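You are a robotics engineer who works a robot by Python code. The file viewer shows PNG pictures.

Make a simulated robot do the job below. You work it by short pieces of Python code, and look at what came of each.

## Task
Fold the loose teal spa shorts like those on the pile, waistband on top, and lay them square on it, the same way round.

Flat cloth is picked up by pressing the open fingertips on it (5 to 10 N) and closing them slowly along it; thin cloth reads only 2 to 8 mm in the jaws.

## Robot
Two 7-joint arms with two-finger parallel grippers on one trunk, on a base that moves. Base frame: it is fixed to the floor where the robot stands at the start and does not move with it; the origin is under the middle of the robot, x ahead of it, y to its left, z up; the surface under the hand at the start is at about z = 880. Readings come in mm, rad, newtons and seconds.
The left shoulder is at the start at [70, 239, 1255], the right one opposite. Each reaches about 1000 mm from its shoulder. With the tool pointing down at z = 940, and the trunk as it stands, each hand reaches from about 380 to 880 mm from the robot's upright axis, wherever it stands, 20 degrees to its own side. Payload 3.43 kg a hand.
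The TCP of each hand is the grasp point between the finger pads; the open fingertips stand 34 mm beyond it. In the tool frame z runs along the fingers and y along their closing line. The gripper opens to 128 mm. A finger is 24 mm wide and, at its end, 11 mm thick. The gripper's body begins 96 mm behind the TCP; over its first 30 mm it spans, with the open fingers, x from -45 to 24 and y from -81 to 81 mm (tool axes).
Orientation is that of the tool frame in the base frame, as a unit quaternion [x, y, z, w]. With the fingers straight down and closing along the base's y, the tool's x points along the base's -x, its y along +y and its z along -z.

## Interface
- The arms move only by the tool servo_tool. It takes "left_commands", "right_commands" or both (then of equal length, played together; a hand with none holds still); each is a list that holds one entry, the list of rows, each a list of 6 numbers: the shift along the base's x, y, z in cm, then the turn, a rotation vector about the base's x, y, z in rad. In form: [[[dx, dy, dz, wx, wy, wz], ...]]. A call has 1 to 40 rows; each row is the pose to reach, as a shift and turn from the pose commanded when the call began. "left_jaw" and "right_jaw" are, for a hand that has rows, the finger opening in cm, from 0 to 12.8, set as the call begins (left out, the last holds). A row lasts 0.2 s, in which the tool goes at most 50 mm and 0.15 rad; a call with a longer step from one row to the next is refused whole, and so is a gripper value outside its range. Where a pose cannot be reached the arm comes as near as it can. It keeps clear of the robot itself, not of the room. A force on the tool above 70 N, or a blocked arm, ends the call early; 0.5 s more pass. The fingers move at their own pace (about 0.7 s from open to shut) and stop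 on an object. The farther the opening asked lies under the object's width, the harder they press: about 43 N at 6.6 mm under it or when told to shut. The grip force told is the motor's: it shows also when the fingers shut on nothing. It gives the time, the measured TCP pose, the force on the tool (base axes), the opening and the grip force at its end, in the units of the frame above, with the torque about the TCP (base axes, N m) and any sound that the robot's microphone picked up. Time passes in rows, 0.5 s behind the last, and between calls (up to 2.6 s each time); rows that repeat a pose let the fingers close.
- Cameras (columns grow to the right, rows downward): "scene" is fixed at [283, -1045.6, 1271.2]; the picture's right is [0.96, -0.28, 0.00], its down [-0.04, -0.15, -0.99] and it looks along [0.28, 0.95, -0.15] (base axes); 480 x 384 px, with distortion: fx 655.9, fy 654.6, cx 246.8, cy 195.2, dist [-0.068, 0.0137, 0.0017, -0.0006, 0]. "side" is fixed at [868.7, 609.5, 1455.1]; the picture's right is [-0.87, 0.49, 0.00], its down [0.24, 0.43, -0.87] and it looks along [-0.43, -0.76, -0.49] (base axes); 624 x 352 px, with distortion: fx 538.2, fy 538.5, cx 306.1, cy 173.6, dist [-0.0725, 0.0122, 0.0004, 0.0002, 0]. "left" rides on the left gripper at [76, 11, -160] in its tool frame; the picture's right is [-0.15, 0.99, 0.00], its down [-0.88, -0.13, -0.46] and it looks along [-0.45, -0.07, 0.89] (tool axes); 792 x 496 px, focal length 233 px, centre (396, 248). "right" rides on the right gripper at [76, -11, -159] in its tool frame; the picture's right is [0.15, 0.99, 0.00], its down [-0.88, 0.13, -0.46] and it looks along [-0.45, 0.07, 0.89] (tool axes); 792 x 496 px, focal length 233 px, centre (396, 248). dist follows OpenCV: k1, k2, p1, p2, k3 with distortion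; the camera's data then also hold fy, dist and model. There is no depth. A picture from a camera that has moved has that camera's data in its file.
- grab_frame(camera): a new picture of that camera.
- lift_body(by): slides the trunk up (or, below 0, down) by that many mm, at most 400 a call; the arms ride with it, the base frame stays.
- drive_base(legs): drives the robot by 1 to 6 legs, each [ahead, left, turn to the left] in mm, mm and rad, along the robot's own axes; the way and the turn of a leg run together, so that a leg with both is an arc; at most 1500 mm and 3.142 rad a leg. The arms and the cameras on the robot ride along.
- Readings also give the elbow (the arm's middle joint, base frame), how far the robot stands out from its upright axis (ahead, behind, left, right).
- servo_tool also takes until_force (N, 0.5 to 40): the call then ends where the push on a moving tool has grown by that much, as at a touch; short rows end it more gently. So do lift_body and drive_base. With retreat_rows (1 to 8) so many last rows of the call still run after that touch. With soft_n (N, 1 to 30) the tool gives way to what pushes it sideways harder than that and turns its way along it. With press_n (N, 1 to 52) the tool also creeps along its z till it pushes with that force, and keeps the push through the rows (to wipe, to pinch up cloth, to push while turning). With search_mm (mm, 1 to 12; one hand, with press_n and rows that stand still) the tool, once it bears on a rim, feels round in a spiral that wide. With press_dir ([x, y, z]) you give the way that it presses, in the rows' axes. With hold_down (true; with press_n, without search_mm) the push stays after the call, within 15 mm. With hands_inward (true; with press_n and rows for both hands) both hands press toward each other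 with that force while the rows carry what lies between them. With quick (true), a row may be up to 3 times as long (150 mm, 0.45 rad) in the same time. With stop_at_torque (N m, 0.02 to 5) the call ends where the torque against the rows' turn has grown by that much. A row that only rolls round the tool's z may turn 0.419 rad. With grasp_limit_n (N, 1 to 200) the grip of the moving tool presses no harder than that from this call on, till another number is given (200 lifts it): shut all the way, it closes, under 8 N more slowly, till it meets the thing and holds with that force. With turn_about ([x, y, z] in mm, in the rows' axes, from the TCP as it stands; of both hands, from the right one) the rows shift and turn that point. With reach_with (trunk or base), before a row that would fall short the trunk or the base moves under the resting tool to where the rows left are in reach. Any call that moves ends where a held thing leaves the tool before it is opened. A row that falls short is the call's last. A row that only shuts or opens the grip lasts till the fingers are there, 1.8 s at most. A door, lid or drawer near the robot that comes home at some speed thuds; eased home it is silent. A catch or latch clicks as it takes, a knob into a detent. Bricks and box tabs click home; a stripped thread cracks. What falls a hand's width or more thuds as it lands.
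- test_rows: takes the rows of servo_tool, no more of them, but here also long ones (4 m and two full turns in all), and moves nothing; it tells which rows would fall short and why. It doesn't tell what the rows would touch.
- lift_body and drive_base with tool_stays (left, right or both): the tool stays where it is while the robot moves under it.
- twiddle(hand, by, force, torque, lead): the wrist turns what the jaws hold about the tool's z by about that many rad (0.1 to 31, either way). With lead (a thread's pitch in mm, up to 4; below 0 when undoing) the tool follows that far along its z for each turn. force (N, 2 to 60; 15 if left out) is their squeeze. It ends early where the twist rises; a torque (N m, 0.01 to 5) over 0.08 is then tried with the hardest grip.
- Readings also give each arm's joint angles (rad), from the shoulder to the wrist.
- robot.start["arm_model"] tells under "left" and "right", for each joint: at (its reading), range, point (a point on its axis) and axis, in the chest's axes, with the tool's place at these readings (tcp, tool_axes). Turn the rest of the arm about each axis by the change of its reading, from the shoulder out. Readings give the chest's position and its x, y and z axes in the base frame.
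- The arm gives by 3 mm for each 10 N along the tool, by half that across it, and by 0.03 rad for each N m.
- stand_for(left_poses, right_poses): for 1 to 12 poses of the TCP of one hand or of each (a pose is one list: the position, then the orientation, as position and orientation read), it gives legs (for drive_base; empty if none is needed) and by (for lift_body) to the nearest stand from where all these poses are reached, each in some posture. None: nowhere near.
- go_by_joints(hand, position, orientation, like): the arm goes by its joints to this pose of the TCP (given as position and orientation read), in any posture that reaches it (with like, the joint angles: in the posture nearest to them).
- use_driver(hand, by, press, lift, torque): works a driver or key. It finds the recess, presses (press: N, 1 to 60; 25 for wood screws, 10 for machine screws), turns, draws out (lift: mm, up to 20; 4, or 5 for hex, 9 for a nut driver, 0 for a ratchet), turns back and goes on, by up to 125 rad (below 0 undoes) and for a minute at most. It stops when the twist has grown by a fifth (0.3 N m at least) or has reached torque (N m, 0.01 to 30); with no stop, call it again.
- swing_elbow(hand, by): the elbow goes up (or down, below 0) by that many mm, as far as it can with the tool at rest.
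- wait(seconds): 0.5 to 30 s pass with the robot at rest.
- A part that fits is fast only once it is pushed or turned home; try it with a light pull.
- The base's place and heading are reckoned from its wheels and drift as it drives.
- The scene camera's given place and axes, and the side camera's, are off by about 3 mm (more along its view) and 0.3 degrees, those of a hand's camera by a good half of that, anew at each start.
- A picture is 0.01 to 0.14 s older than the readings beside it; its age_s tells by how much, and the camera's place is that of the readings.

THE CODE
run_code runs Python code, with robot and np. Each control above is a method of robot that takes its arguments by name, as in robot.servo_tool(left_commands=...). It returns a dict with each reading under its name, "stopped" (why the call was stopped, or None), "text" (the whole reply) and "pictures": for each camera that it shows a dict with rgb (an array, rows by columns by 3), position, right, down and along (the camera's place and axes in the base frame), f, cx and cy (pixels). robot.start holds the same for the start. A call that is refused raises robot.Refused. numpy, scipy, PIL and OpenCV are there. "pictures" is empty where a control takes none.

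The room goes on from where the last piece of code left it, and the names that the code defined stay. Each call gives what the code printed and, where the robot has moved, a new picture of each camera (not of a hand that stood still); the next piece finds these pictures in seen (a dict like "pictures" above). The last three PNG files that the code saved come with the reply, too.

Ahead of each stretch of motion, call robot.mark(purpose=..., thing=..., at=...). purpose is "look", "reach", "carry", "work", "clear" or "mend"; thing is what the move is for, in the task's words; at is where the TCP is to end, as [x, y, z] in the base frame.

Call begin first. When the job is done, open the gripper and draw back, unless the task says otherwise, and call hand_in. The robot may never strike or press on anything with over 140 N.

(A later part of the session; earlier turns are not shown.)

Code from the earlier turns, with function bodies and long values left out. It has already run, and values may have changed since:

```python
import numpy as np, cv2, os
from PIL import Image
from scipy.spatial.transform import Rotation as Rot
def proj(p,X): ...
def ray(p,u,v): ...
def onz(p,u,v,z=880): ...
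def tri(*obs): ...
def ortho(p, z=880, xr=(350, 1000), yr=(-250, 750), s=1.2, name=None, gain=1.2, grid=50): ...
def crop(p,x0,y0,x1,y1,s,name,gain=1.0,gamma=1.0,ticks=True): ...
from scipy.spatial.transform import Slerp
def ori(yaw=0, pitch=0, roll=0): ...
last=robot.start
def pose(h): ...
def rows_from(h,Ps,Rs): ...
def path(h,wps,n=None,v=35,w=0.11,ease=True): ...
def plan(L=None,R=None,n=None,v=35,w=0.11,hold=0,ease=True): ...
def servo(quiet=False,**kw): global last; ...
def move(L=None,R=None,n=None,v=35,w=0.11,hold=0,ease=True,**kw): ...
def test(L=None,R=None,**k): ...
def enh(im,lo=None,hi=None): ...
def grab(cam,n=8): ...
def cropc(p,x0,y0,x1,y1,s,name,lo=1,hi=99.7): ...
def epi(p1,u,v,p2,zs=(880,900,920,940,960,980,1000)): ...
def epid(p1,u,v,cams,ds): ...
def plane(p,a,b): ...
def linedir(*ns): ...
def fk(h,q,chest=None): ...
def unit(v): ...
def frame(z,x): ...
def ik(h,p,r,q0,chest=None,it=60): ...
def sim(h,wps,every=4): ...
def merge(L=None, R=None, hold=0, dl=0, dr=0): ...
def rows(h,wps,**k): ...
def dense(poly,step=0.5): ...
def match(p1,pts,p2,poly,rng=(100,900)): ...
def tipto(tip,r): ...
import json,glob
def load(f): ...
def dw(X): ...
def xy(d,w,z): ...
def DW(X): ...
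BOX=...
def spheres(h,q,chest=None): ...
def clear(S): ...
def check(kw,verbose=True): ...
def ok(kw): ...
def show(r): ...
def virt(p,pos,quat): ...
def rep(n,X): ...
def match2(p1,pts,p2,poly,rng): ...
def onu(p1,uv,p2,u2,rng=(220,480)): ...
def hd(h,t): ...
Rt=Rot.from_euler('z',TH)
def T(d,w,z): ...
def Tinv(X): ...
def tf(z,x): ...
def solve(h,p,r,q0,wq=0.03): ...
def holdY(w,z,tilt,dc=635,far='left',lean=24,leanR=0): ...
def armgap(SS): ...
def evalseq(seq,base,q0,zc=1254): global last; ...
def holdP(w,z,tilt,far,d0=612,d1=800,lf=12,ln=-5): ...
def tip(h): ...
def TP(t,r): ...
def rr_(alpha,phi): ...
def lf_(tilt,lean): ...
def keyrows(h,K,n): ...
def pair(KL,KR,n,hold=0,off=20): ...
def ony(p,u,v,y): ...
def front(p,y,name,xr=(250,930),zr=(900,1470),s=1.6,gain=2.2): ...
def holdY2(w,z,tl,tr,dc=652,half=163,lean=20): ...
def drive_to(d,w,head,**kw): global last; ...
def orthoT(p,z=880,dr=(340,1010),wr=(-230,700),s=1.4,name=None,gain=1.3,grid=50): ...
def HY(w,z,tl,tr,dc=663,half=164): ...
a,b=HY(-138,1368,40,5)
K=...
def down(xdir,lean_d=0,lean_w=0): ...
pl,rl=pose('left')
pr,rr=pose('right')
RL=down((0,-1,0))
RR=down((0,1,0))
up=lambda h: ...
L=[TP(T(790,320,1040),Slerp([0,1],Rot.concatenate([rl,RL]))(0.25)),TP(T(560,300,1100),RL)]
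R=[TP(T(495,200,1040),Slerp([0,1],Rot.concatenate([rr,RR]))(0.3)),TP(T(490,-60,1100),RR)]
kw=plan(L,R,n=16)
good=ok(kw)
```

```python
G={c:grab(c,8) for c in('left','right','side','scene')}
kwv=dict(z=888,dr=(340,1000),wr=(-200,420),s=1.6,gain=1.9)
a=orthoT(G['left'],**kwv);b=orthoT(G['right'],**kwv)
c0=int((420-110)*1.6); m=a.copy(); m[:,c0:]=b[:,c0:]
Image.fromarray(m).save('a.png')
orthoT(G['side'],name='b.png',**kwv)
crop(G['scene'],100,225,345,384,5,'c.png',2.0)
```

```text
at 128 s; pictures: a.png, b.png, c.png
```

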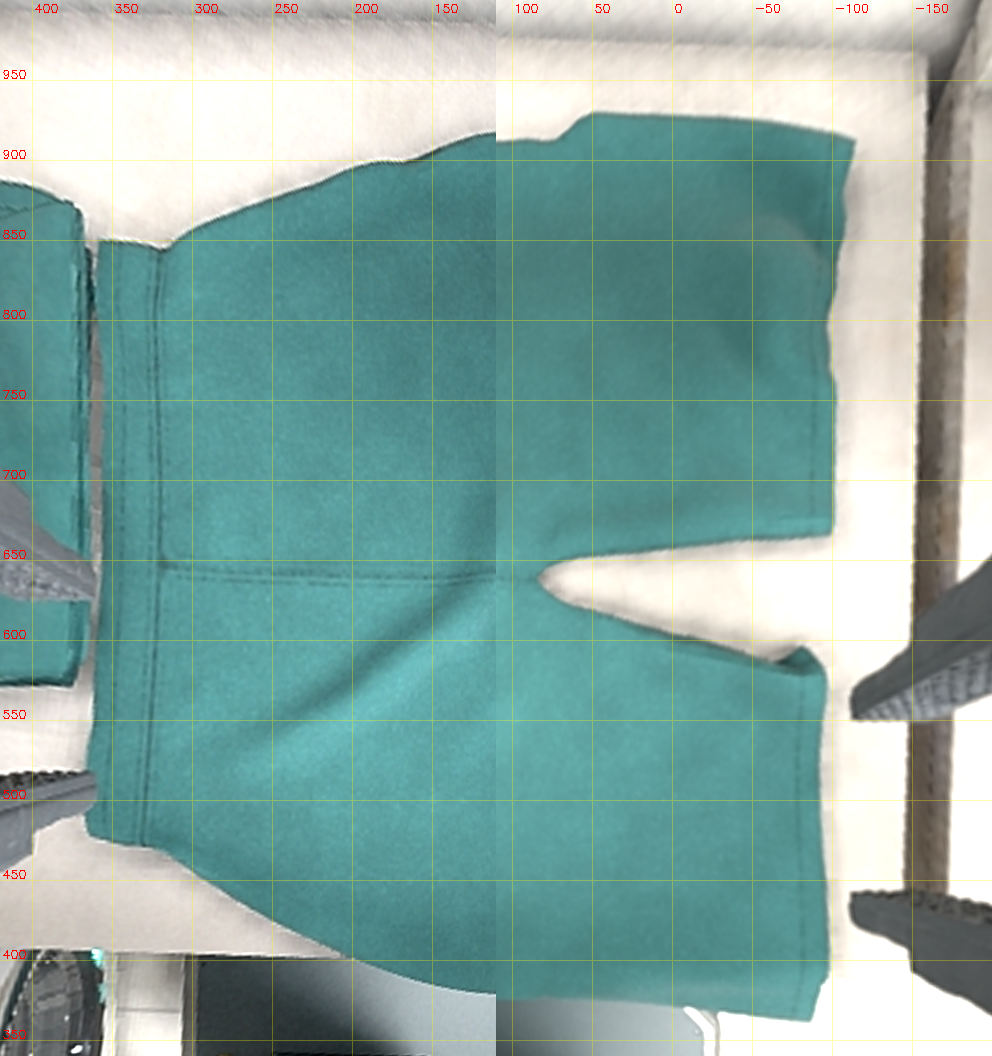

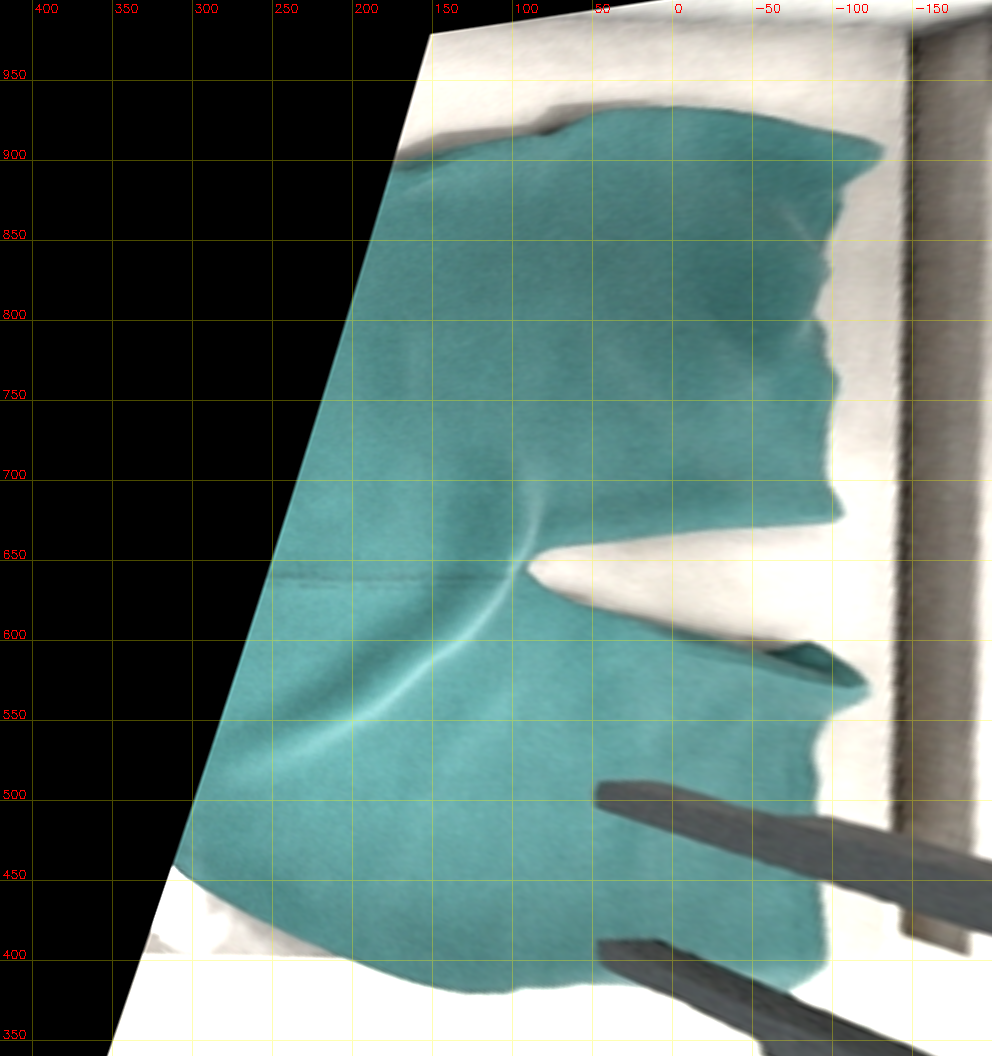

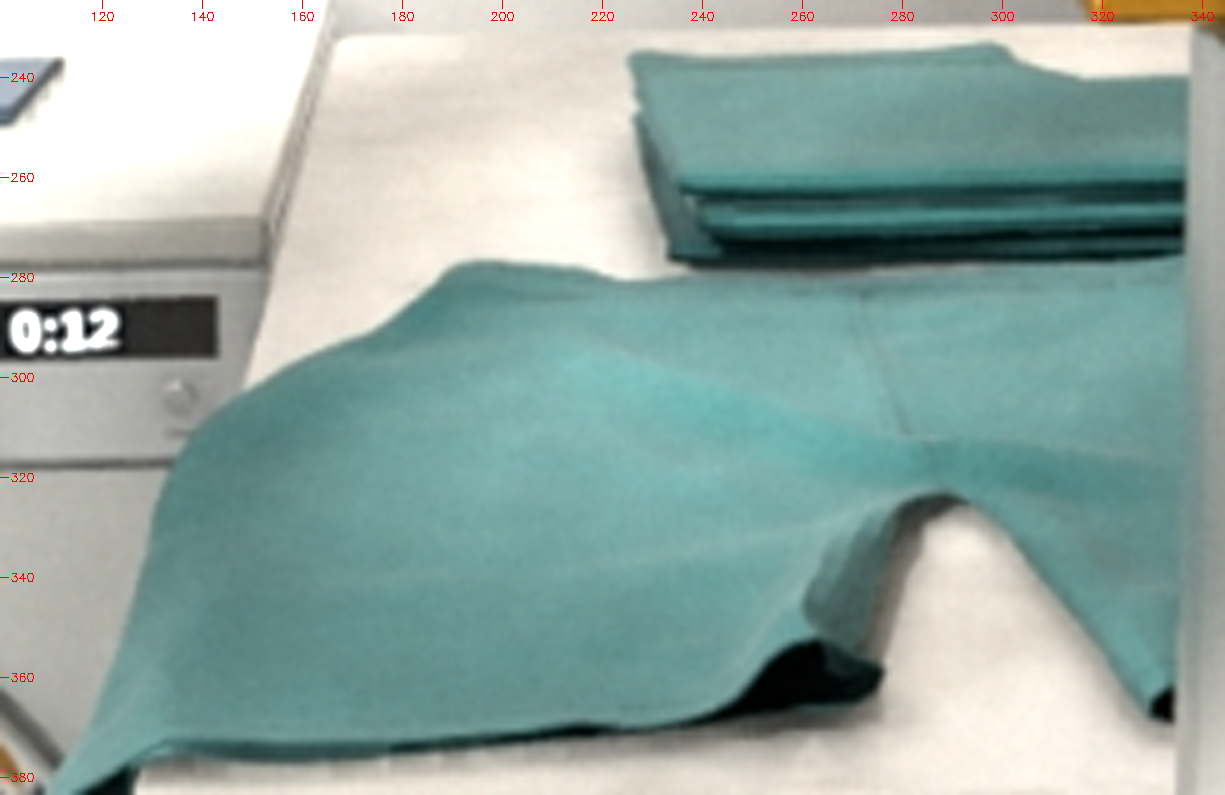

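```python
def triT(*o): X,e=tri(*o); return Tinv(X).round(1),e
crop(G['right'],300,120,400,230,9,'a.png',1.8)
crop(G['left'],400,150,500,250,9,'b.png',1.8)
print('hem near outer',triT((G['right'],321.5,186),(G['side'],370,207)))
print('waist near',triT((G['left'],448.5,209),(G['scene'],190,277.5)))
print('far hem',triT((G['right'],611.5,240),(G['side'],67,231)))
print('crotch',triT((G['right'],511,96),(G['side'],227,278),(G['left'],309,20)))
print('far waist',[Tinv(onz(G['left'],248,232,z)).round() for z in(885,895,905)])
def pit(p,psi,xs=1):
    p=np.radians(p);psi=np.radians(psi)
    return tf((np.sin(p)*np.cos(psi),np.sin(p)*np.sin(psi),-np.cos(p)),(-np.sin(psi)*xs,np.cos(psi)*xs,0))
q0={h:last[h+'_joint angles'] for h in('left','right')}
for zc in(1254,1330,1400):
  for psi in(0,25):
    print('zc',zc,'psi',psi)
    evalseq([('pick',{'left':(T(495,343,884),pit(0,0,-1)),'right':(T(432,-55,860),pit(35,psi))}),
             ('up',{'left':(T(495,343,884),pit(0,0,-1)),'right':(T(425,-55,910),pit(35,psi))}),
             ('apex',{'left':(T(660,340,1035),pit(0,0,-1)),'right':(T(640,-80,1125),pit(15,0))}),
             ('end',{'left':(T(815,338,895),pit(5,0,-1)),'right':(T(880,-90,897),pit(25,-psi))})],(66,166,-12.7),q0,zc)
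```

```text
hem near outer (array([333.5, -92.1, 846.6]), [18.5, 18.5])
waist near (array([478.2, 364.6, 892. ]), [3.5, 3.5])
far hem (array([ 900.4, -108.5,  899.6]), [0.5, 0.5])
crotch (array([644.2,  83.5, 881.9]), [2.6, 1.7, 1.4])
far waist [array([853., 358., 885.]), array([845., 355., 895.]), array([838., 352., 905.])]
zc 1254 psi 0
pick: l q[1.8, 0.6, -2.3, 2.3, -1.8, 1.0, 0.1] e0/0.00 pile73 | r q[1.5, 0.5, -2.5, 2.5, -2.8, 1.5, 0.8] e95/0.09 urn-47 | arms 237 hands 203
up: l q[1.8, 0.6, -2.3, 2.3, -1.8, 1.0, 0.1] e0/0.00 pile73 | r q[1.8, 0.4, -2.5, 2.5, -2.5, 1.2, 0.8] e120/0.19 urn36 | arms 205 hands 158
apex: l q[2.0, 0.6, -2.0, 1.8, -1.3, 1.3, -0.5] e0/0.00 lwall190 | r q[2.2, 0.8, -2.0, 2.1, -1.4, 1.3, -0.4] e0/0.00 cupboard109 | arms 262 hands 222
end: l q[1.7, 0.4, -2.1, 1.3, -1.4, 1.1, -0.7] e0/0.00 pile77 | r q[1.7, 0.5, -2.1, 1.3, -1.8, 0.9, -0.6] e0/0.00 urn7 | arms 268 hands 208
zc 1254 psi 25
pick: l q[1.8, 0.6, -2.3, 2.3, -1.8, 1.0, 0.1] e0/0.00 pile73 | r q[0.4, 1.2, -1.1, 2.5, -2.7, 1.0, -0.7] e71/0.12 table-10 | arms 349 hands 317
up: l q[1.8, 0.6, -2.3, 2.3, -1.8, 1.0, 0.1] e0/0.00 pile73 | r q[0.3, 1.2, -0.8, 2.5, -2.3, 1.0, -1.0] e93/0.20 counter10 | arms 349 hands 316
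apex: l q[2.0, 0.6, -2.0, 1.8, -1.3, 1.3, -0.5] e0/0.00 lwall190 | r q[1.4, 0.8, -1.0, 2.1, -1.7, 2.0, -0.4] e0/0.00 urn19 | arms 262 hands 222
end: l q[1.7, 0.4, -2.1, 1.3, -1.4, 1.1, -0.7] e0/0.00 pile77 | r q[1.2, 0.5, -1.3, 1.3, -2.3, 1.5, -0.4] e0/0.00 urn-62 | arms 220 hands 185
zc 1330 psi 0
pick: l q[1.7, 0.6, -2.3, 2.2, -2.0, 1.0, 0.2] e0/0.00 pile73 | r q[1.4, 0.4, -2.5, 2.5, -2.8, 1.6, 0.9] e39/0.14 urn-7 | arms 234 hands 190
up: l q[1.7, 0.6, -2.3, 2.2, -2.0, 1.0, 0.2] e0/0.00 pile73 | r q[1.4, 0.4, -2.5, 2.5, -2.8, 1.6, 0.9] e79/0.12 urn5 | arms 230 hands 181
apex: l q[1.8, 0.6, -2.0, 1.8, -1.4, 1.2, -0.4] e0/0.00 lwall190 | r q[1.9, 0.8, -1.9, 2.1, -1.6, 1.3, -0.3] e0/0.00 cupboard98 | arms 262 hands 222
end: l q[1.5, 0.4, -2.0, 1.2, -1.5, 1.1, -0.8] e0/0.00 pile77 | r q[1.5, 0.5, -2.0, 1.2, -1.9, 0.8, -0.6] e0/0.00 urn10 | arms 268 hands 208
zc 1330 psi 25
pick: l q[1.7, 0.6, -2.3, 2.2, -2.0, 1.0, 0.2] e0/0.00 pile73 | r q[-0.3, 0.8, -0.4, 2.5, -2.8, 1.2, -1.2] e25/0.03 table39 | arms 349 hands 305
up: l q[1.7, 0.6, -2.3, 2.2, -2.0, 1.0, 0.2] e0/0.00 pile73 | r q[-0.2, 0.9, -0.4, 2.5, -2.7, 1.1, -1.1] e61/0.09 counter27 | arms 349 hands 309
apex: l q[1.8, 0.6, -2.0, 1.8, -1.4, 1.2, -0.4] e0/0.00 lwall190 | r q[1.2, 0.7, -0.9, 2.1, -1.9, 2.0, -0.4] e0/0.00 urn28 | arms 262 hands 222
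end: l q[1.5, 0.4, -2.0, 1.2, -1.5, 1.1, -0.8] e0/0.00 pile77 | r q[1.1, 0.4, -1.2, 1.2, -2.4, 1.4, -0.4] e0/0.00 urn-45 | arms 220 hands 185
zc 1400 psi 0
pick: l q[1.5, 0.6, -2.3, 2.1, -2.1, 1.0, 0.2] e0/0.00 pile73 | r q[1.3, 0.4, -2.5, 2.4, -2.8, 1.6, 0.9] e32/0.19 urn27 | arms 232 hands 181
up: l q[1.5, 0.6, -2.3, 2.1, -2.1, 1.0, 0.2] e0/0.00 pile73 | r q[1.3, 0.4, -2.5, 2.5, -2.8, 1.7, 0.9] e32/0.16 urn42 | arms 236 hands 182
apex: l q[1.7, 0.6, -2.0, 1.8, -1.5, 1.2, -0.4] e0/0.00 lwall195 | r q[1.8, 0.8, -2.0, 2.1, -1.8, 1.2, -0.3] e0/0.00 cupboard94 | arms 262 hands 222
end: l q[1.4, 0.4, -2.0, 1.1, -1.5, 1.0, -0.8] e0/0.00 pile77 | r q[1.4, 0.4, -2.0, 1.1, -1.9, 0.7, -0.7] e0/0.00 urn29 | arms 268 hands 208
zc 1400 psi 25
pick: l q[1.5, 0.6, -2.3, 2.1, -2.1, 1.0, 0.2] e0/0.00 pile73 | r q[-0.5, 0.4, -0.1, 2.4, -2.8, 1.2, -1.7] e0/0.00 counter61 | arms 349 hands 299
up: l q[1.5, 0.6, -2.3, 2.1, -2.1, 1.0, 0.2] e0/0.00 pile73 | r q[-0.4, 0.5, -0.2, 2.5, -2.8, 1.3, -1.5] e13/0.01 counter82 | arms 349 hands 297
apex: l q[1.7, 0.6, -2.0, 1.8, -1.5, 1.2, -0.4] e0/0.00 lwall195 | r q[1.0, 0.7, -0.8, 2.1, -2.1, 2.0, -0.5] e0/0.00 urn41 | arms 262 hands 222
end: l q[1.4, 0.4, -2.0, 1.1, -1.5, 1.0, -0.8] e0/0.00 pile77 | r q[1.0, 0.3, -1.1, 1.0, -2.6, 1.3, -0.5] e0/0.00 urn-14 | arms 220 hands 185
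at 128 s; pictures: a.png, b.png
```

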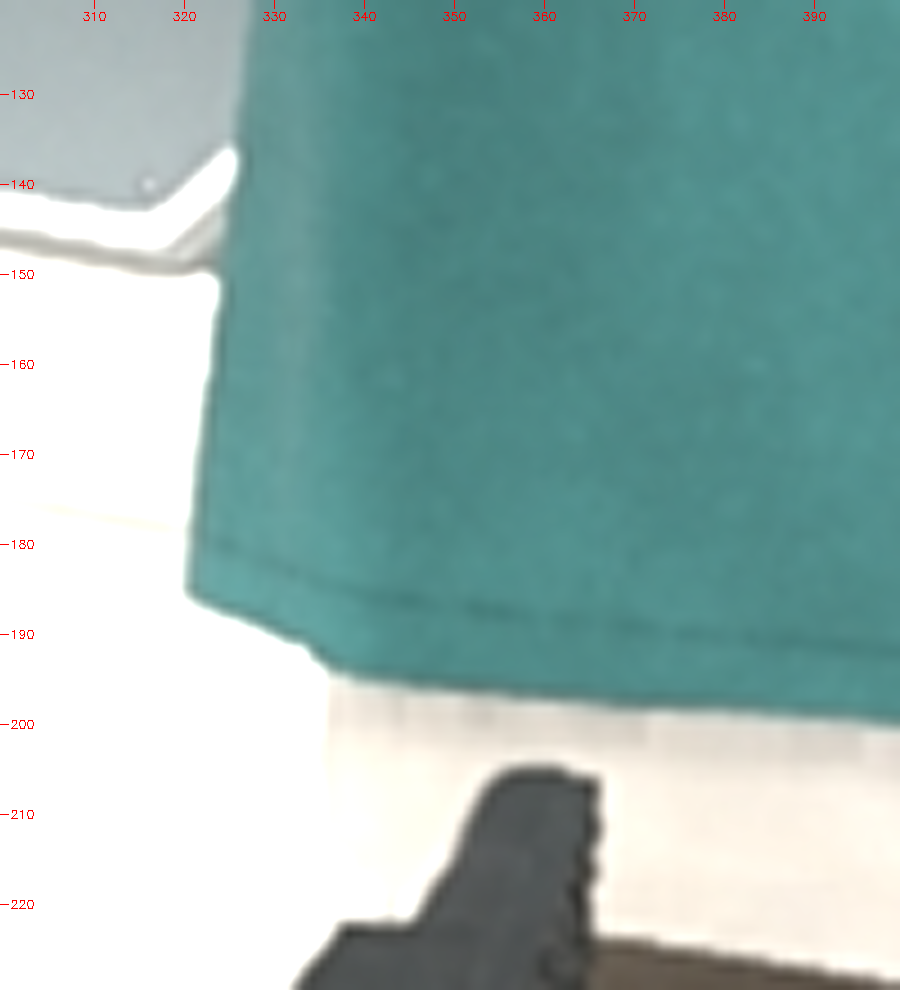

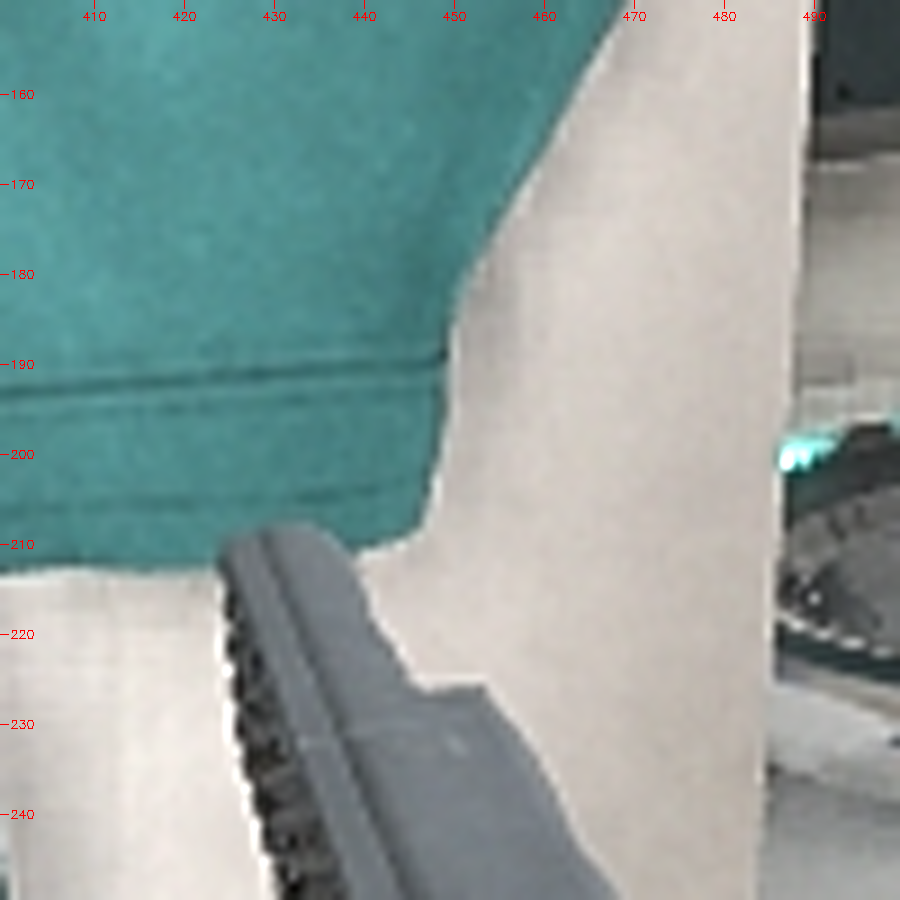

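```python
def findpic(cam,pos,tol=6):
    fs=sorted(glob.glob('pics/*_%s.json'%cam),key=lambda s:int(os.path.basename(s).split('_')[0]))
    return [f for f in fs if np.linalg.norm(np.array(json.load(open(f))['position'])-pos)<tol]
fs=sorted(glob.glob('pics/*_right.json'),key=lambda s:int(os.path.basename(s).split('_')[0]))
R112=[load(f) for f in fs if abs(json.load(open(f))['position'][2]-1561)<6][-1]; print(R112['position'])
c,e=triT((R112,551,47),(G['side'],141,52));print('lid centre',c,e)
print([Tinv(onz(R112,*uv,c[2]-8)).round() for uv in((484,55),(616,35),(548,118),(517,134))])
URN=(c[0],c[1],122,c[2]+12)
BOX.pop('urn',None); BOX['panel']=((555,-430,880),(680,-275,960)); BOX['tab']=((560,-400,1090),(640,-320,1150))
def clear(S):
    C=Tinv(np.array([s[0] for s in S])); rad=np.array([s[1] for s in S]); out={}
    for k,(lo,hi) in BOX.items():
        d=np.linalg.norm(np.maximum(np.maximum(np.array(lo)-C,C-np.array(hi)),0),axis=1)-rad; out[k]=d.min()
    out['urn']=(np.hypot(np.maximum(np.hypot(C[:,0]-URN[0],C[:,1]-URN[1])-URN[2],0),np.maximum(C[:,2]-URN[3],0))-rad).min()
    return out
for bd,zc in((-60,1254),(-60,1330),(-100,1254),(-100,1300)):
  for psi in(0,15):
    print('base',bd,'zc',zc,'psi',psi)
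    evalseq([('pre',{'left':(T(520,343,1000),pit(0,0,-1)),'right':(T(440,-55,1000),pit(20,psi))}),
             ('pick',{'left':(T(495,343,884),pit(0,0,-1)),'right':(T(432,-55,860),pit(35,psi))}),
             ('up',{'left':(T(495,343,884),pit(0,0,-1)),'right':(T(425,-55,910),pit(35,psi))}),
             ('apex',{'left':(T(660,340,1035),pit(0,0,-1)),'right':(T(640,-80,1125),pit(20,0))}),
             ('end',{'left':(T(815,338,895),pit(30,0,-1)),'right':(T(878,-90,897),pit(42,-psi))})],(bd,166,-12.7),q0,zc)
```

```text
[546.1, -220.1, 1558.8]
lid centre [ 721.3 -357.6 1139.6] [2.4, 2.4]
[array([ 695., -263., 1132.]), array([ 752., -456., 1132.]), array([ 634., -401., 1132.]), array([ 602., -356., 1132.])]
base -60 zc 1254 psi 0
pre: l q[2.1, 0.6, -2.2, 1.9, -1.3, 1.1, -0.4] e0/0.00 pile186 | r q[1.8, 0.8, -1.9, 2.4, -1.9, 1.4, 0.0] e0/0.00 counter206 | arms 276 hands 221
pick: l q[1.9, 0.5, -2.3, 1.9, -1.5, 0.9, -0.3] e0/0.00 pile73 | r q[1.4, 0.8, -2.0, 2.5, -2.7, 1.4, 0.3] e3/0.00 table71 | arms 299 hands 241
up: l q[1.9, 0.5, -2.3, 1.9, -1.5, 0.9, -0.3] e0/0.00 pile73 | r q[1.6, 0.8, -2.2, 2.5, -2.6, 1.3, 0.3] e28/0.04 table95 | arms 276 hands 220
apex: l q[1.9, 0.4, -2.1, 1.3, -1.2, 1.3, -0.8] e0/0.00 board221 | r q[1.9, 0.7, -1.7, 1.7, -1.6, 1.4, -0.6] e0/0.00 cupboard149 | arms 266 hands 225
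end: l q[1.7, 0.3, -2.2, 1.2, -1.7, 0.7, -0.5] e0/0.00 pile37 | r q[1.4, 0.4, -1.8, 1.0, -2.1, 0.7, -0.7] e0/0.00 table56 | arms 265 hands 211
base -60 zc 1254 psi 15
pre: l q[2.1, 0.6, -2.2, 1.9, -1.3, 1.1, -0.4] e0/0.00 pile186 | r q[1.8, 0.9, -1.9, 2.4, -1.9, 1.3, -0.3] e0/0.00 counter195 | arms 301 hands 248
pick: l q[1.9, 0.5, -2.3, 1.9, -1.5, 0.9, -0.3] e0/0.00 pile73 | r q[1.3, 1.0, -2.0, 2.5, -2.8, 1.2, -0.1] e0/0.00 table70 | arms 332 hands 278
up: l q[1.9, 0.5, -2.3, 1.9, -1.5, 0.9, -0.3] e0/0.00 pile73 | r q[1.4, 1.0, -1.9, 2.5, -2.5, 1.2, -0.2] e24/0.04 counter91 | arms 319 hands 265
apex: l q[1.9, 0.4, -2.1, 1.3, -1.2, 1.3, -0.8] e0/0.00 board221 | r q[1.8, 0.7, -1.5, 1.7, -1.7, 1.5, -0.6] e0/0.00 cupboard149 | arms 266 hands 225
end: l q[1.7, 0.3, -2.2, 1.2, -1.7, 0.7, -0.5] e0/0.00 pile37 | r q[1.4, 0.3, -1.7, 0.9, -2.3, 0.9, -0.4] e0/0.00 table56 | arms 218 hands 184
base -60 zc 1330 psi 0
pre: l q[1.9, 0.5, -2.3, 1.9, -1.4, 1.0, -0.4] e0/0.00 pile186 | r q[1.6, 0.8, -1.9, 2.4, -2.1, 1.3, 0.1] e0/0.00 counter206 | arms 276 hands 221
pick: l q[1.7, 0.5, -2.4, 1.9, -1.6, 0.9, -0.2] e0/0.00 pile73 | r q[1.2, 0.8, -2.0, 2.3, -2.8, 1.4, 0.2] e7/0.05 table77 | arms 290 hands 231
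up: l q[1.7, 0.5, -2.4, 1.9, -1.6, 0.9, -0.2] e0/0.00 pile73 | r q[1.2, 0.8, -1.9, 2.4, -2.8, 1.5, 0.2] e0/0.00 table117 | arms 291 hands 240
apex: l q[1.8, 0.4, -2.1, 1.3, -1.2, 1.2, -0.8] e0/0.00 board221 | r q[1.6, 0.7, -1.5, 1.7, -1.8, 1.5, -0.6] e0/0.00 cupboard147 | arms 266 hands 225
end: l q[1.5, 0.3, -2.2, 1.0, -1.8, 0.7, -0.5] e0/0.00 pile37 | r q[1.2, 0.3, -1.6, 0.8, -2.2, 0.7, -0.8] e0/0.00 table56 | arms 265 hands 211
base -60 zc 1330 psi 15
pre: l q[1.9, 0.5, -2.3, 1.9, -1.4, 1.0, -0.4] e0/0.00 pile186 | r q[1.7, 0.9, -1.9, 2.4, -2.1, 1.2, -0.3] e0/0.00 counter195 | arms 301 hands 248
pick: l q[1.7, 0.5, -2.4, 1.9, -1.6, 0.9, -0.2] e0/0.00 pile73 | r q[0.2, 0.8, -0.7, 2.3, -2.8, 1.4, -0.8] e0/0.00 table70 | arms 332 hands 278
up: l q[1.7, 0.5, -2.4, 1.9, -1.6, 0.9, -0.2] e0/0.00 pile73 | r q[0.3, 0.8, -0.7, 2.4, -2.7, 1.5, -0.8] e0/0.00 counter110 | arms 327 hands 277
apex: l q[1.8, 0.4, -2.1, 1.3, -1.2, 1.2, -0.8] e0/0.00 board221 | r q[1.1, 0.5, -0.7, 1.7, -2.2, 2.0, -0.8] e0/0.00 tab121 | arms 266 hands 225
end: l q[1.5, 0.3, -2.2, 1.0, -1.8, 0.7, -0.5] e0/0.00 pile37 | r q[1.1, 0.2, -1.0, 0.7, -2.8, 0.9, -0.7] e0/0.00 table56 | arms 218 hands 184
base -100 zc 1254 psi 0
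pre: l q[2.0, 0.5, -2.2, 1.7, -1.2, 1.1, -0.5] e0/0.00 pile186 | r q[1.8, 0.8, -1.9, 2.3, -1.9, 1.3, -0.1] e0/0.00 counter206 | arms 276 hands 221
pick: l q[1.9, 0.5, -2.3, 1.8, -1.4, 1.0, -0.4] e0/0.00 pile73 | r q[1.4, 0.8, -2.0, 2.4, -2.7, 1.4, 0.2] e0/0.00 table74 | arms 301 hands 242
up: l q[1.9, 0.5, -2.3, 1.8, -1.4, 1.0, -0.4] e0/0.00 pile73 | r q[1.5, 0.8, -2.0, 2.5, -2.6, 1.4, 0.2] e0/0.00 table117 | arms 291 hands 241
apex: l q[1.9, 0.4, -2.1, 1.1, -1.1, 1.4, -0.9] e0/0.00 pile221 | r q[1.7, 0.6, -1.5, 1.5, -1.7, 1.5, -0.7] e0/0.00 cupboard155 | arms 266 hands 225
end: l q[1.6, 0.3, -2.2, 0.9, -1.5, 0.7, -0.8] e0/0.00 pile37 | r q[1.4, 0.3, -1.6, 0.6, -1.9, 0.7, -1.0] e0/0.00 table56 | arms 265 hands 211
base -100 zc 1254 psi 15
pre: l q[2.0, 0.5, -2.2, 1.7, -1.2, 1.1, -0.5] e0/0.00 pile186 | r q[1.8, 0.9, -1.9, 2.3, -1.9, 1.2, -0.4] e0/0.00 counter195 | arms 301 hands 248
pick: l q[1.9, 0.5, -2.3, 1.8, -1.4, 1.0, -0.4] e0/0.00 pile73 | r q[1.4, 0.9, -1.9, 2.4, -2.7, 1.1, -0.1] e0/0.00 table70 | arms 332 hands 278
up: l q[1.9, 0.5, -2.3, 1.8, -1.4, 1.0, -0.4] e0/0.00 pile73 | r q[1.5, 1.0, -1.9, 2.4, -2.6, 1.2, -0.1] e0/0.00 counter110 | arms 327 hands 277
apex: l q[1.9, 0.4, -2.1, 1.1, -1.1, 1.4, -0.9] e0/0.00 pile221 | r q[1.8, 0.6, -1.5, 1.5, -1.7, 1.5, -0.7] e0/0.00 cupboard155 | arms 266 hands 225
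end: l q[1.6, 0.3, -2.2, 0.9, -1.5, 0.7, -0.8] e0/0.00 pile37 | r q[1.4, 0.2, -1.7, 0.5, -2.1, 0.8, -0.7] e0/0.00 table56 | arms 218 hands 184
base -100 zc 1300 psi 0
pre: l q[2.0, 0.5, -2.3, 1.7, -1.3, 1.1, -0.5] e0/0.00 pile186 | r q[1.7, 0.8, -1.9, 2.3, -2.0, 1.3, -0.0] e0/0.00 counter206 | arms 276 hands 221
pick: l q[1.8, 0.5, -2.3, 1.8, -1.5, 0.9, -0.4] e0/0.00 pile73 | r q[1.3, 0.8, -2.0, 2.3, -2.8, 1.3, 0.2] e0/0.00 table74 | arms 301 hands 242
up: l q[1.8, 0.5, -2.3, 1.8, -1.5, 0.9, -0.4] e0/0.00 pile73 | r q[1.4, 0.8, -2.0, 2.4, -2.7, 1.4, 0.2] e0/0.00 table117 | arms 291 hands 241
apex: l q[1.8, 0.4, -2.1, 1.1, -1.2, 1.3, -0.9] e0/0.00 board221 | r q[1.7, 0.7, -1.5, 1.6, -1.8, 1.5, -0.7] e0/0.00 cupboard155 | arms 266 hands 225
end: l q[1.5, 0.2, -2.2, 0.8, -1.5, 0.7, -0.8] e0/0.00 pile37 | r q[1.3, 0.2, -1.6, 0.4, -1.9, 0.6, -1.2] e0/0.00 table56 | arms 265 hands 211
base -100 zc 1300 psi 15
pre: l q[2.0, 0.5, -2.3, 1.7, -1.3, 1.1, -0.5] e0/0.00 pile186 | r q[1.7, 0.9, -1.9, 2.3, -2.0, 1.2, -0.4] e0/0.00 counter195 | arms 301 hands 248
pick: l q[1.8, 0.5, -2.3, 1.8, -1.5, 0.9, -0.4] e0/0.00 pile73 | r q[1.3, 0.9, -2.0, 2.3, -2.8, 1.1, -0.1] e0/0.00 table70 | arms 332 hands 278
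up: l q[1.8, 0.5, -2.3, 1.8, -1.5, 0.9, -0.4] e0/0.00 pile73 | r q[1.4, 1.0, -1.9, 2.4, -2.7, 1.2, -0.1] e0/0.00 counter110 | arms 327 hands 277
apex: l q[1.8, 0.4, -2.1, 1.1, -1.2, 1.3, -0.9] e0/0.00 board221 | r q[1.7, 0.7, -1.5, 1.6, -1.8, 1.4, -0.7] e0/0.00 cupboard155 | arms 266 hands 225
end: l q[1.5, 0.2, -2.2, 0.8, -1.5, 0.7, -0.8] e0/0.00 pile37 | r q[1.3, 0.0, -1.7, 0.2, -2.0, 0.7, -0.8] e0/0.00 table56 | arms 218 hands 184
at 128 s; pictures: none, as the robot has not moved
```

```python
BOX['lwall']=((-1000,1150,0),(1000,1400,2600))
robot.mark(purpose="reach",thing="near side seam of the shorts",at=[float(x) for x in pose('right')[0]])
drive_to(-95,210,-11.3,tool_stays='both')
L=[TP(T(497,342,950),pit(0,0,-1))]
R=[TP(T(400,-66,960),pit(32,0))]
kw=plan(L,R,v=28,hold=1); good=ok(kw)
if good:
    robot.mark(purpose="reach",thing="near side seam of the shorts",at=[float(x) for x in L[-1][0]])
    r=servo(**kw,left_jaw=4.8,right_jaw=10.0)
```

```text
leg [-161.   42.] 0.025
t 132.2 stopped None
left [608.6, 182.3, 1133.6] [-0.634, 0.773, 0.002, 0.0] F [-0.4, 0.4, 0.1] w 50.2 0.1 elbow [453.0, 479.0, 1440.0] q [2.072, 0.328, -2.068, 1.496, -1.061, 1.323, -0.583]
right [469.4, -155.5, 1133.5] [0.774, 0.633, -0.002, -0.003] F [0.6, 1.5, 0.2] w 50.2 0.1 elbow [203.0, -367.0, 1370.0] q [1.965, 0.81, -1.81, 1.826, -1.297, 1.555, -0.595]
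[-49.8, 222.4, -0.201] [-92. 208.   0.] [-44.6, 221.9, 1254.5]
rows 9 arm-arm 159 at 0 ik err {'left': np.float64(0.0), 'right': np.float64(27.4)} {'left': [1.95, 0.44, -2.22, 1.81, -1.31, 1.04, -0.38], 'right': [1.7, 1.06, -2.0, 2.51, -2.38, 1.36, 0.08]}
right hand would fall short: row 7, 8, 9 (row 7: joint 4 at its end (1 is at the shoulder); short by 6.0 mm and 0.017 rad; the last pose is in reach with the trunk moved by 100.0 mm; with reach_with the robot looks for a place from which the rows are in reach)
at 132 s; pictures: scene, side
```

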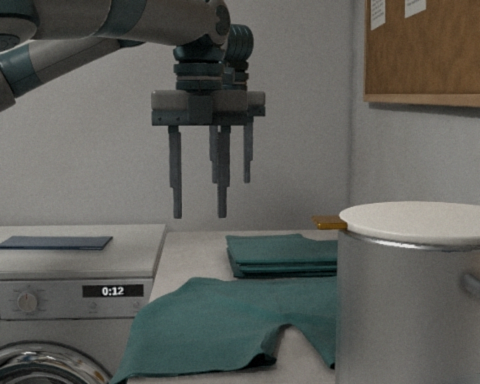

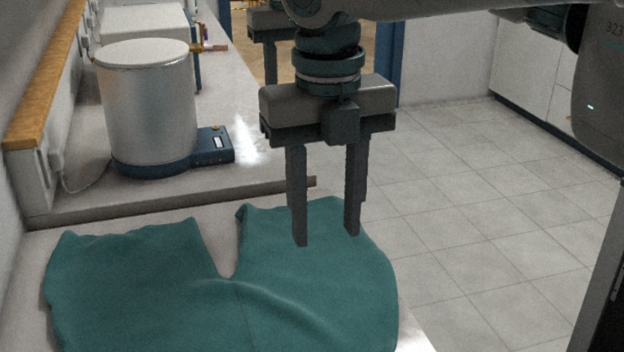

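```python
last=robot.lift_body(by=90,tool_stays='both'); print(last['chest position'],last['stopped'])
def near_tip(d,w,z,p,op):
    pr=np.radians(p); return TP(T(d+op/2*np.cos(pr),w,z+op/2*np.sin(pr)),pit(p,0))
L=[TP(T(497,342,935),pit(0,0,-1))]
R=[near_tip(335,-68,885,28,110)]
Rall=R+[near_tip(345,-68,845,36,110),near_tip(372,-68,834,38,110),near_tip(372,-68,860,38,110),near_tip(388,-68,892,36,110)]
ok(plan(None,Rall,v=20))
kw=plan(L,R,v=28,hold=1); good=ok(kw)
if good:
    robot.mark(purpose="reach",thing="near side seam of the shorts",at=[float(x) for x in L[-1][0]])
    r=servo(**kw,left_jaw=4.8,right_jaw=11.0)
```

```text
[-44.3, 221.7, 1344.8] None
rows 22 arm-arm 155 at 0 ik err {'left': 0, 'right': np.float64(29.0)} {'left': [1.96, 0.32, -2.13, 1.54, -1.16, 1.18, -0.53], 'right': [0.73, 1.02, -1.26, 2.36, -2.78, 1.39, -0.24]}
right hand would fall short: row 16, 17, 18, 19 (row 16: joint 5 at its end (1 is at the shoulder); short by 15.0 mm and 0.052 rad; another posture of the arm reaches the last pose; with reach_with the robot looks for a place from which the rows are in reach)
rows 11 arm-arm 158 at 0 ik err {'left': np.float64(0.0), 'right': np.float64(0.0)} {'left': [1.79, 0.39, -2.31, 1.74, -1.45, 0.9, -0.32], 'right': [1.39, 1.0, -2.1, 2.42, -2.69, 1.25, 0.15]}
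every row is in reach
t 137.4 stopped None
left [554.5, 237.7, 970.2] [-0.635, 0.773, 0.004, 0.0] F [0.0, 0.3, 0.2] w 47.1 0.1 elbow [488.0, 520.0, 1385.0] q [1.717, 0.442, -2.175, 1.756, -1.529, 1.021, -0.304]
right [348.4, -138.4, 941.5] [0.752, 0.614, 0.154, 0.186] F [1.5, 0.5, 1.0] w 110.2 0.0 elbow [140.0, -414.0, 1279.0] q [1.37, 1.007, -2.072, 2.424, -2.69, 1.265, 0.141]
at 137 s; pictures: scene, right, left, side
```

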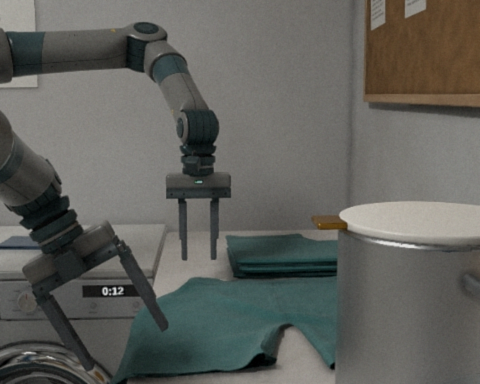

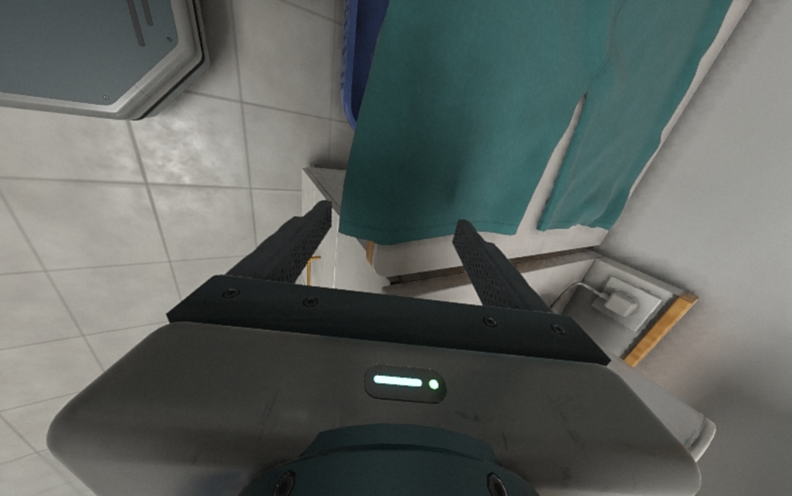

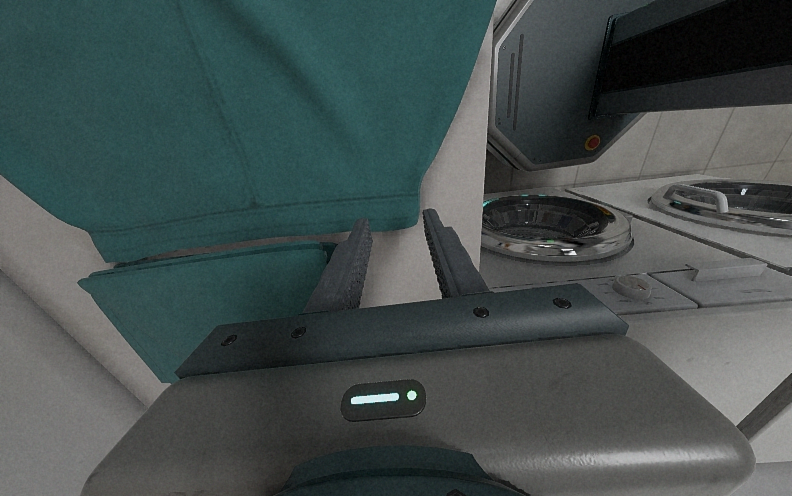

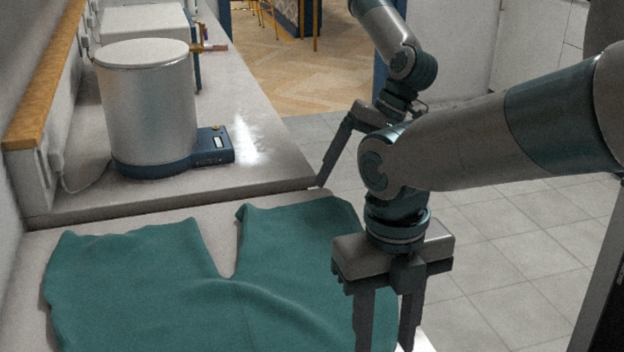

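```python
G128=G
G={c:grab(c,8) for c in('left','right','scene')}
crop(G['right'],310,180,420,290,9,'a.png',2.2)
orthoT(G['left'],z=892,dr=(440,600),wr=(270,400),s=6,name='b.png',gain=2.2,grid=10)
print('hem corner',triT((G['right'],340.5,235),(G128['right'],321,185)), triT((G['right'],340.5,235),(G['scene'],110,383)))
print('waist corner',triT((G['left'],417,224),(G128['left'],446.5,208)))
print('table edge',Tinv(onz(G['right'],376,270,880)).round(),Tinv(onz(G128['right'],336,210,880)).round())
def pit2(p,lw,psi=0): return Rt*Rot.from_euler('x',lw,degrees=True)*Rt.inv()*pit(p,psi)
def near2(d,w,z,r,op):
    c=T(d,w,z); y=r.apply([0,1,0]); y=y if Tinv(y)[0]>0 else -y
    return TP(c+y*op/2,r)
for pp,lw,psi in((36,0,0),(33,0,0),(36,-12,0),(36,12,0),(36,0,15),(36,0,-15)):
    r_=pit2(pp,lw,psi); Rall=[near2(340,-72,850,r_,110),near2(370,-72,834,r_,110),near2(371,-72,860,r_,110),near2(388,-72,892,r_,110)]
    print(pp,lw,psi,robot.test_rows(**plan(None,Rall,v=20))['text'][:150])
```

```text
hem corner (array([352.3, -95.8, 856.5]), [3.0, 3.0]) (array([357.9, -92.4, 867.6]), [9.6, 9.6])
waist corner (array([476.5, 365.6, 883.4]), [0.0, 0.0])
table edge [ 387. -134.  880.] [ 388. -129.  880.]
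36 0 0 right hand would fall short: row 2, 3, 4, 5 (row 2: joint 5 at its end (1 is at the shoulder); short by 6.0 mm and 0.035 rad; another posture of the a
33 0 0 every row is in reach
36 -12 0 right hand would fall short: row 3 (row 3: joint 5 at its end (1 is at the shoulder); short by 8.0 mm and 0.052 rad; another posture of the arm reache
36 12 0 every row is in reach
36 0 15 every row is in reach
36 0 -15 right hand would fall short: row 3, 4, 5 (row 3: joint 5 at its end (1 is at the shoulder); short by 5.0 mm and 0.052 rad; another posture of the arm
at 137 s; pictures: scene, side, a.png, b.png
```

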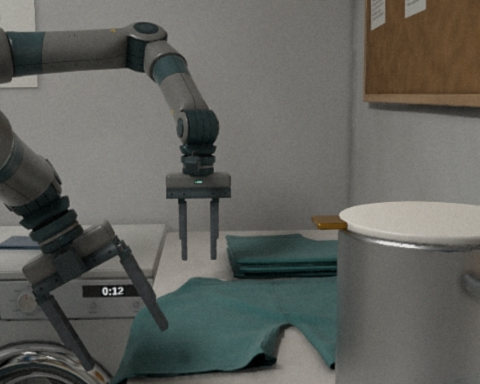

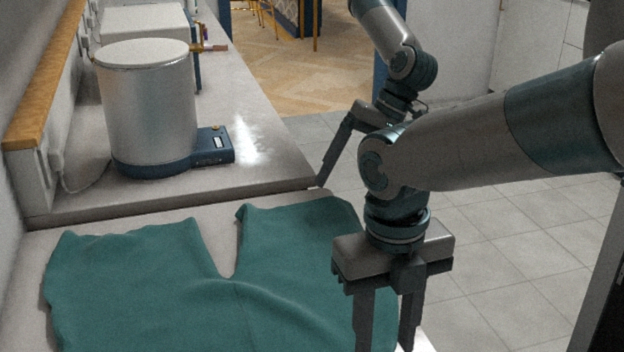

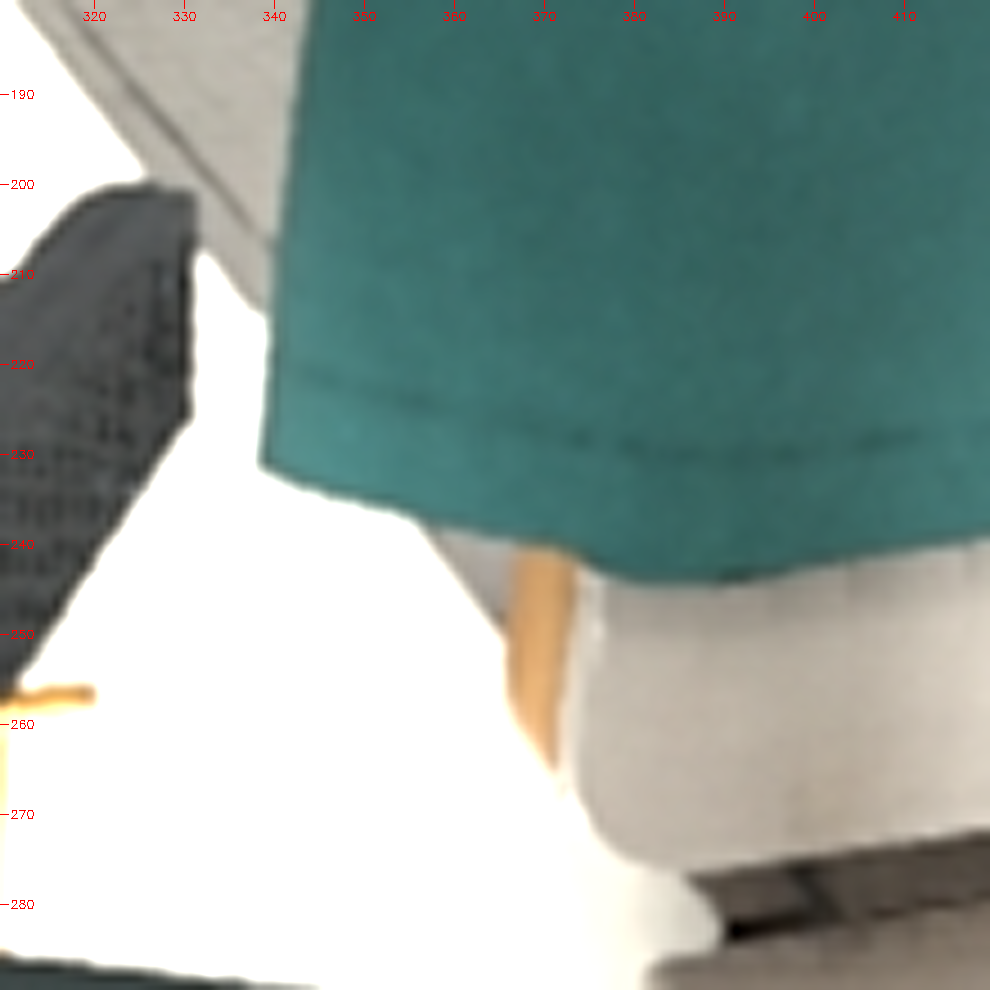

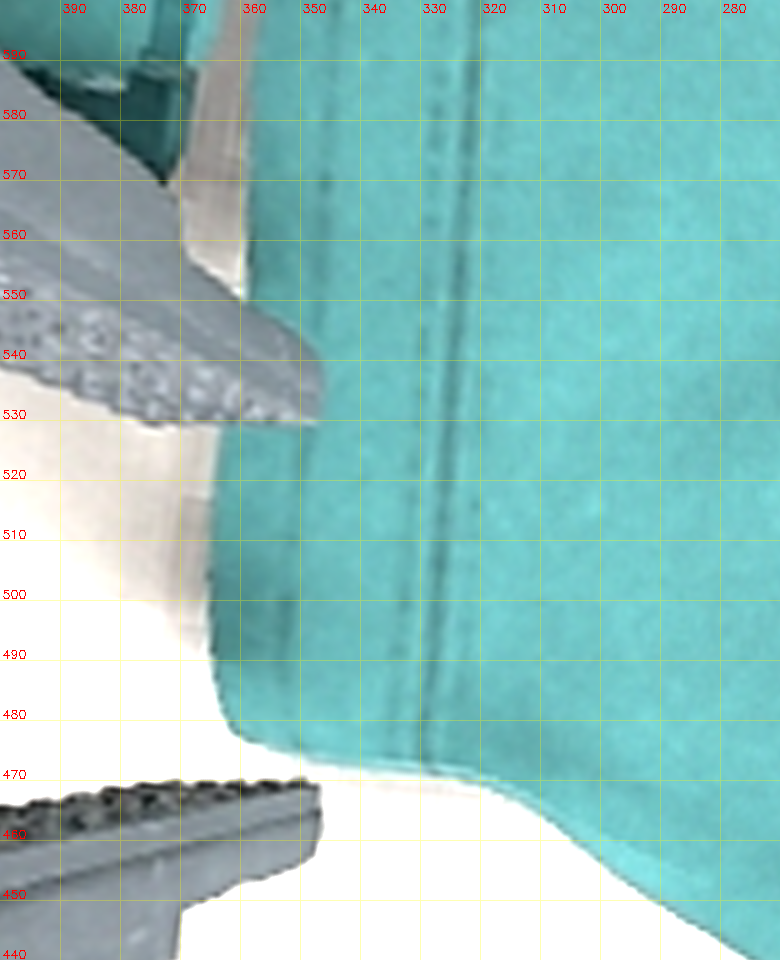

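```python
r_=pit2(34,5,0); op=120
R=[near2(334,-74,852,r_,op),near2(346,-74,828,r_,op),near2(366,-74,829,r_,op),near2(366,-74,850,r_,op),near2(369,-74,872,r_,op),near2(378,-74,892,r_,op)]
L=[TP(T(491,342,905),pit(0,0,-1)),TP(T(491,342,888),pit(0,0,-1))]
kw=plan(L,R,n=13,hold=1); good=ok(kw)
if good:
    robot.mark(purpose="reach",thing="near side seam of the shorts",at=[float(x) for x in R[-1][0]])
    r=servo(**kw,right_jaw=12.0)
    G={c:grab(c,4) for c in('left','right','scene')}
    crop(G['right'],290,150,480,290,6,'a.png',2.2)
```

```text
rows 14 arm-arm 264 at 12 ik err {'left': np.float64(0.0), 'right': np.float64(10.9)} {'left': [1.63, 0.42, -2.2, 1.71, -1.6, 0.96, -0.29], 'right': [0.83, 1.11, -1.37, 2.35, -2.7, 1.22, -0.18]}
every row is in reach
t 141.7 stopped None
left [548.4, 239.1, 921.8] [-0.634, 0.773, -0.002, -0.001] F [-0.2, 0.2, 0.0] w 47.1 0.0 elbow [491.0, 515.0, 1352.0] q [1.637, 0.429, -2.199, 1.73, -1.611, 0.962, -0.271]
right [385.6, -158.3, 953.6] [0.745, 0.598, 0.216, 0.201] F [1.0, 0.1, 1.6] w 120.0 0.0 elbow [23.0, -398.0, 1139.0] q [0.469, 1.037, -0.92, 2.363, -2.677, 1.332, -0.394]
at 142 s; pictures: scene, right, left, side, a.png
```

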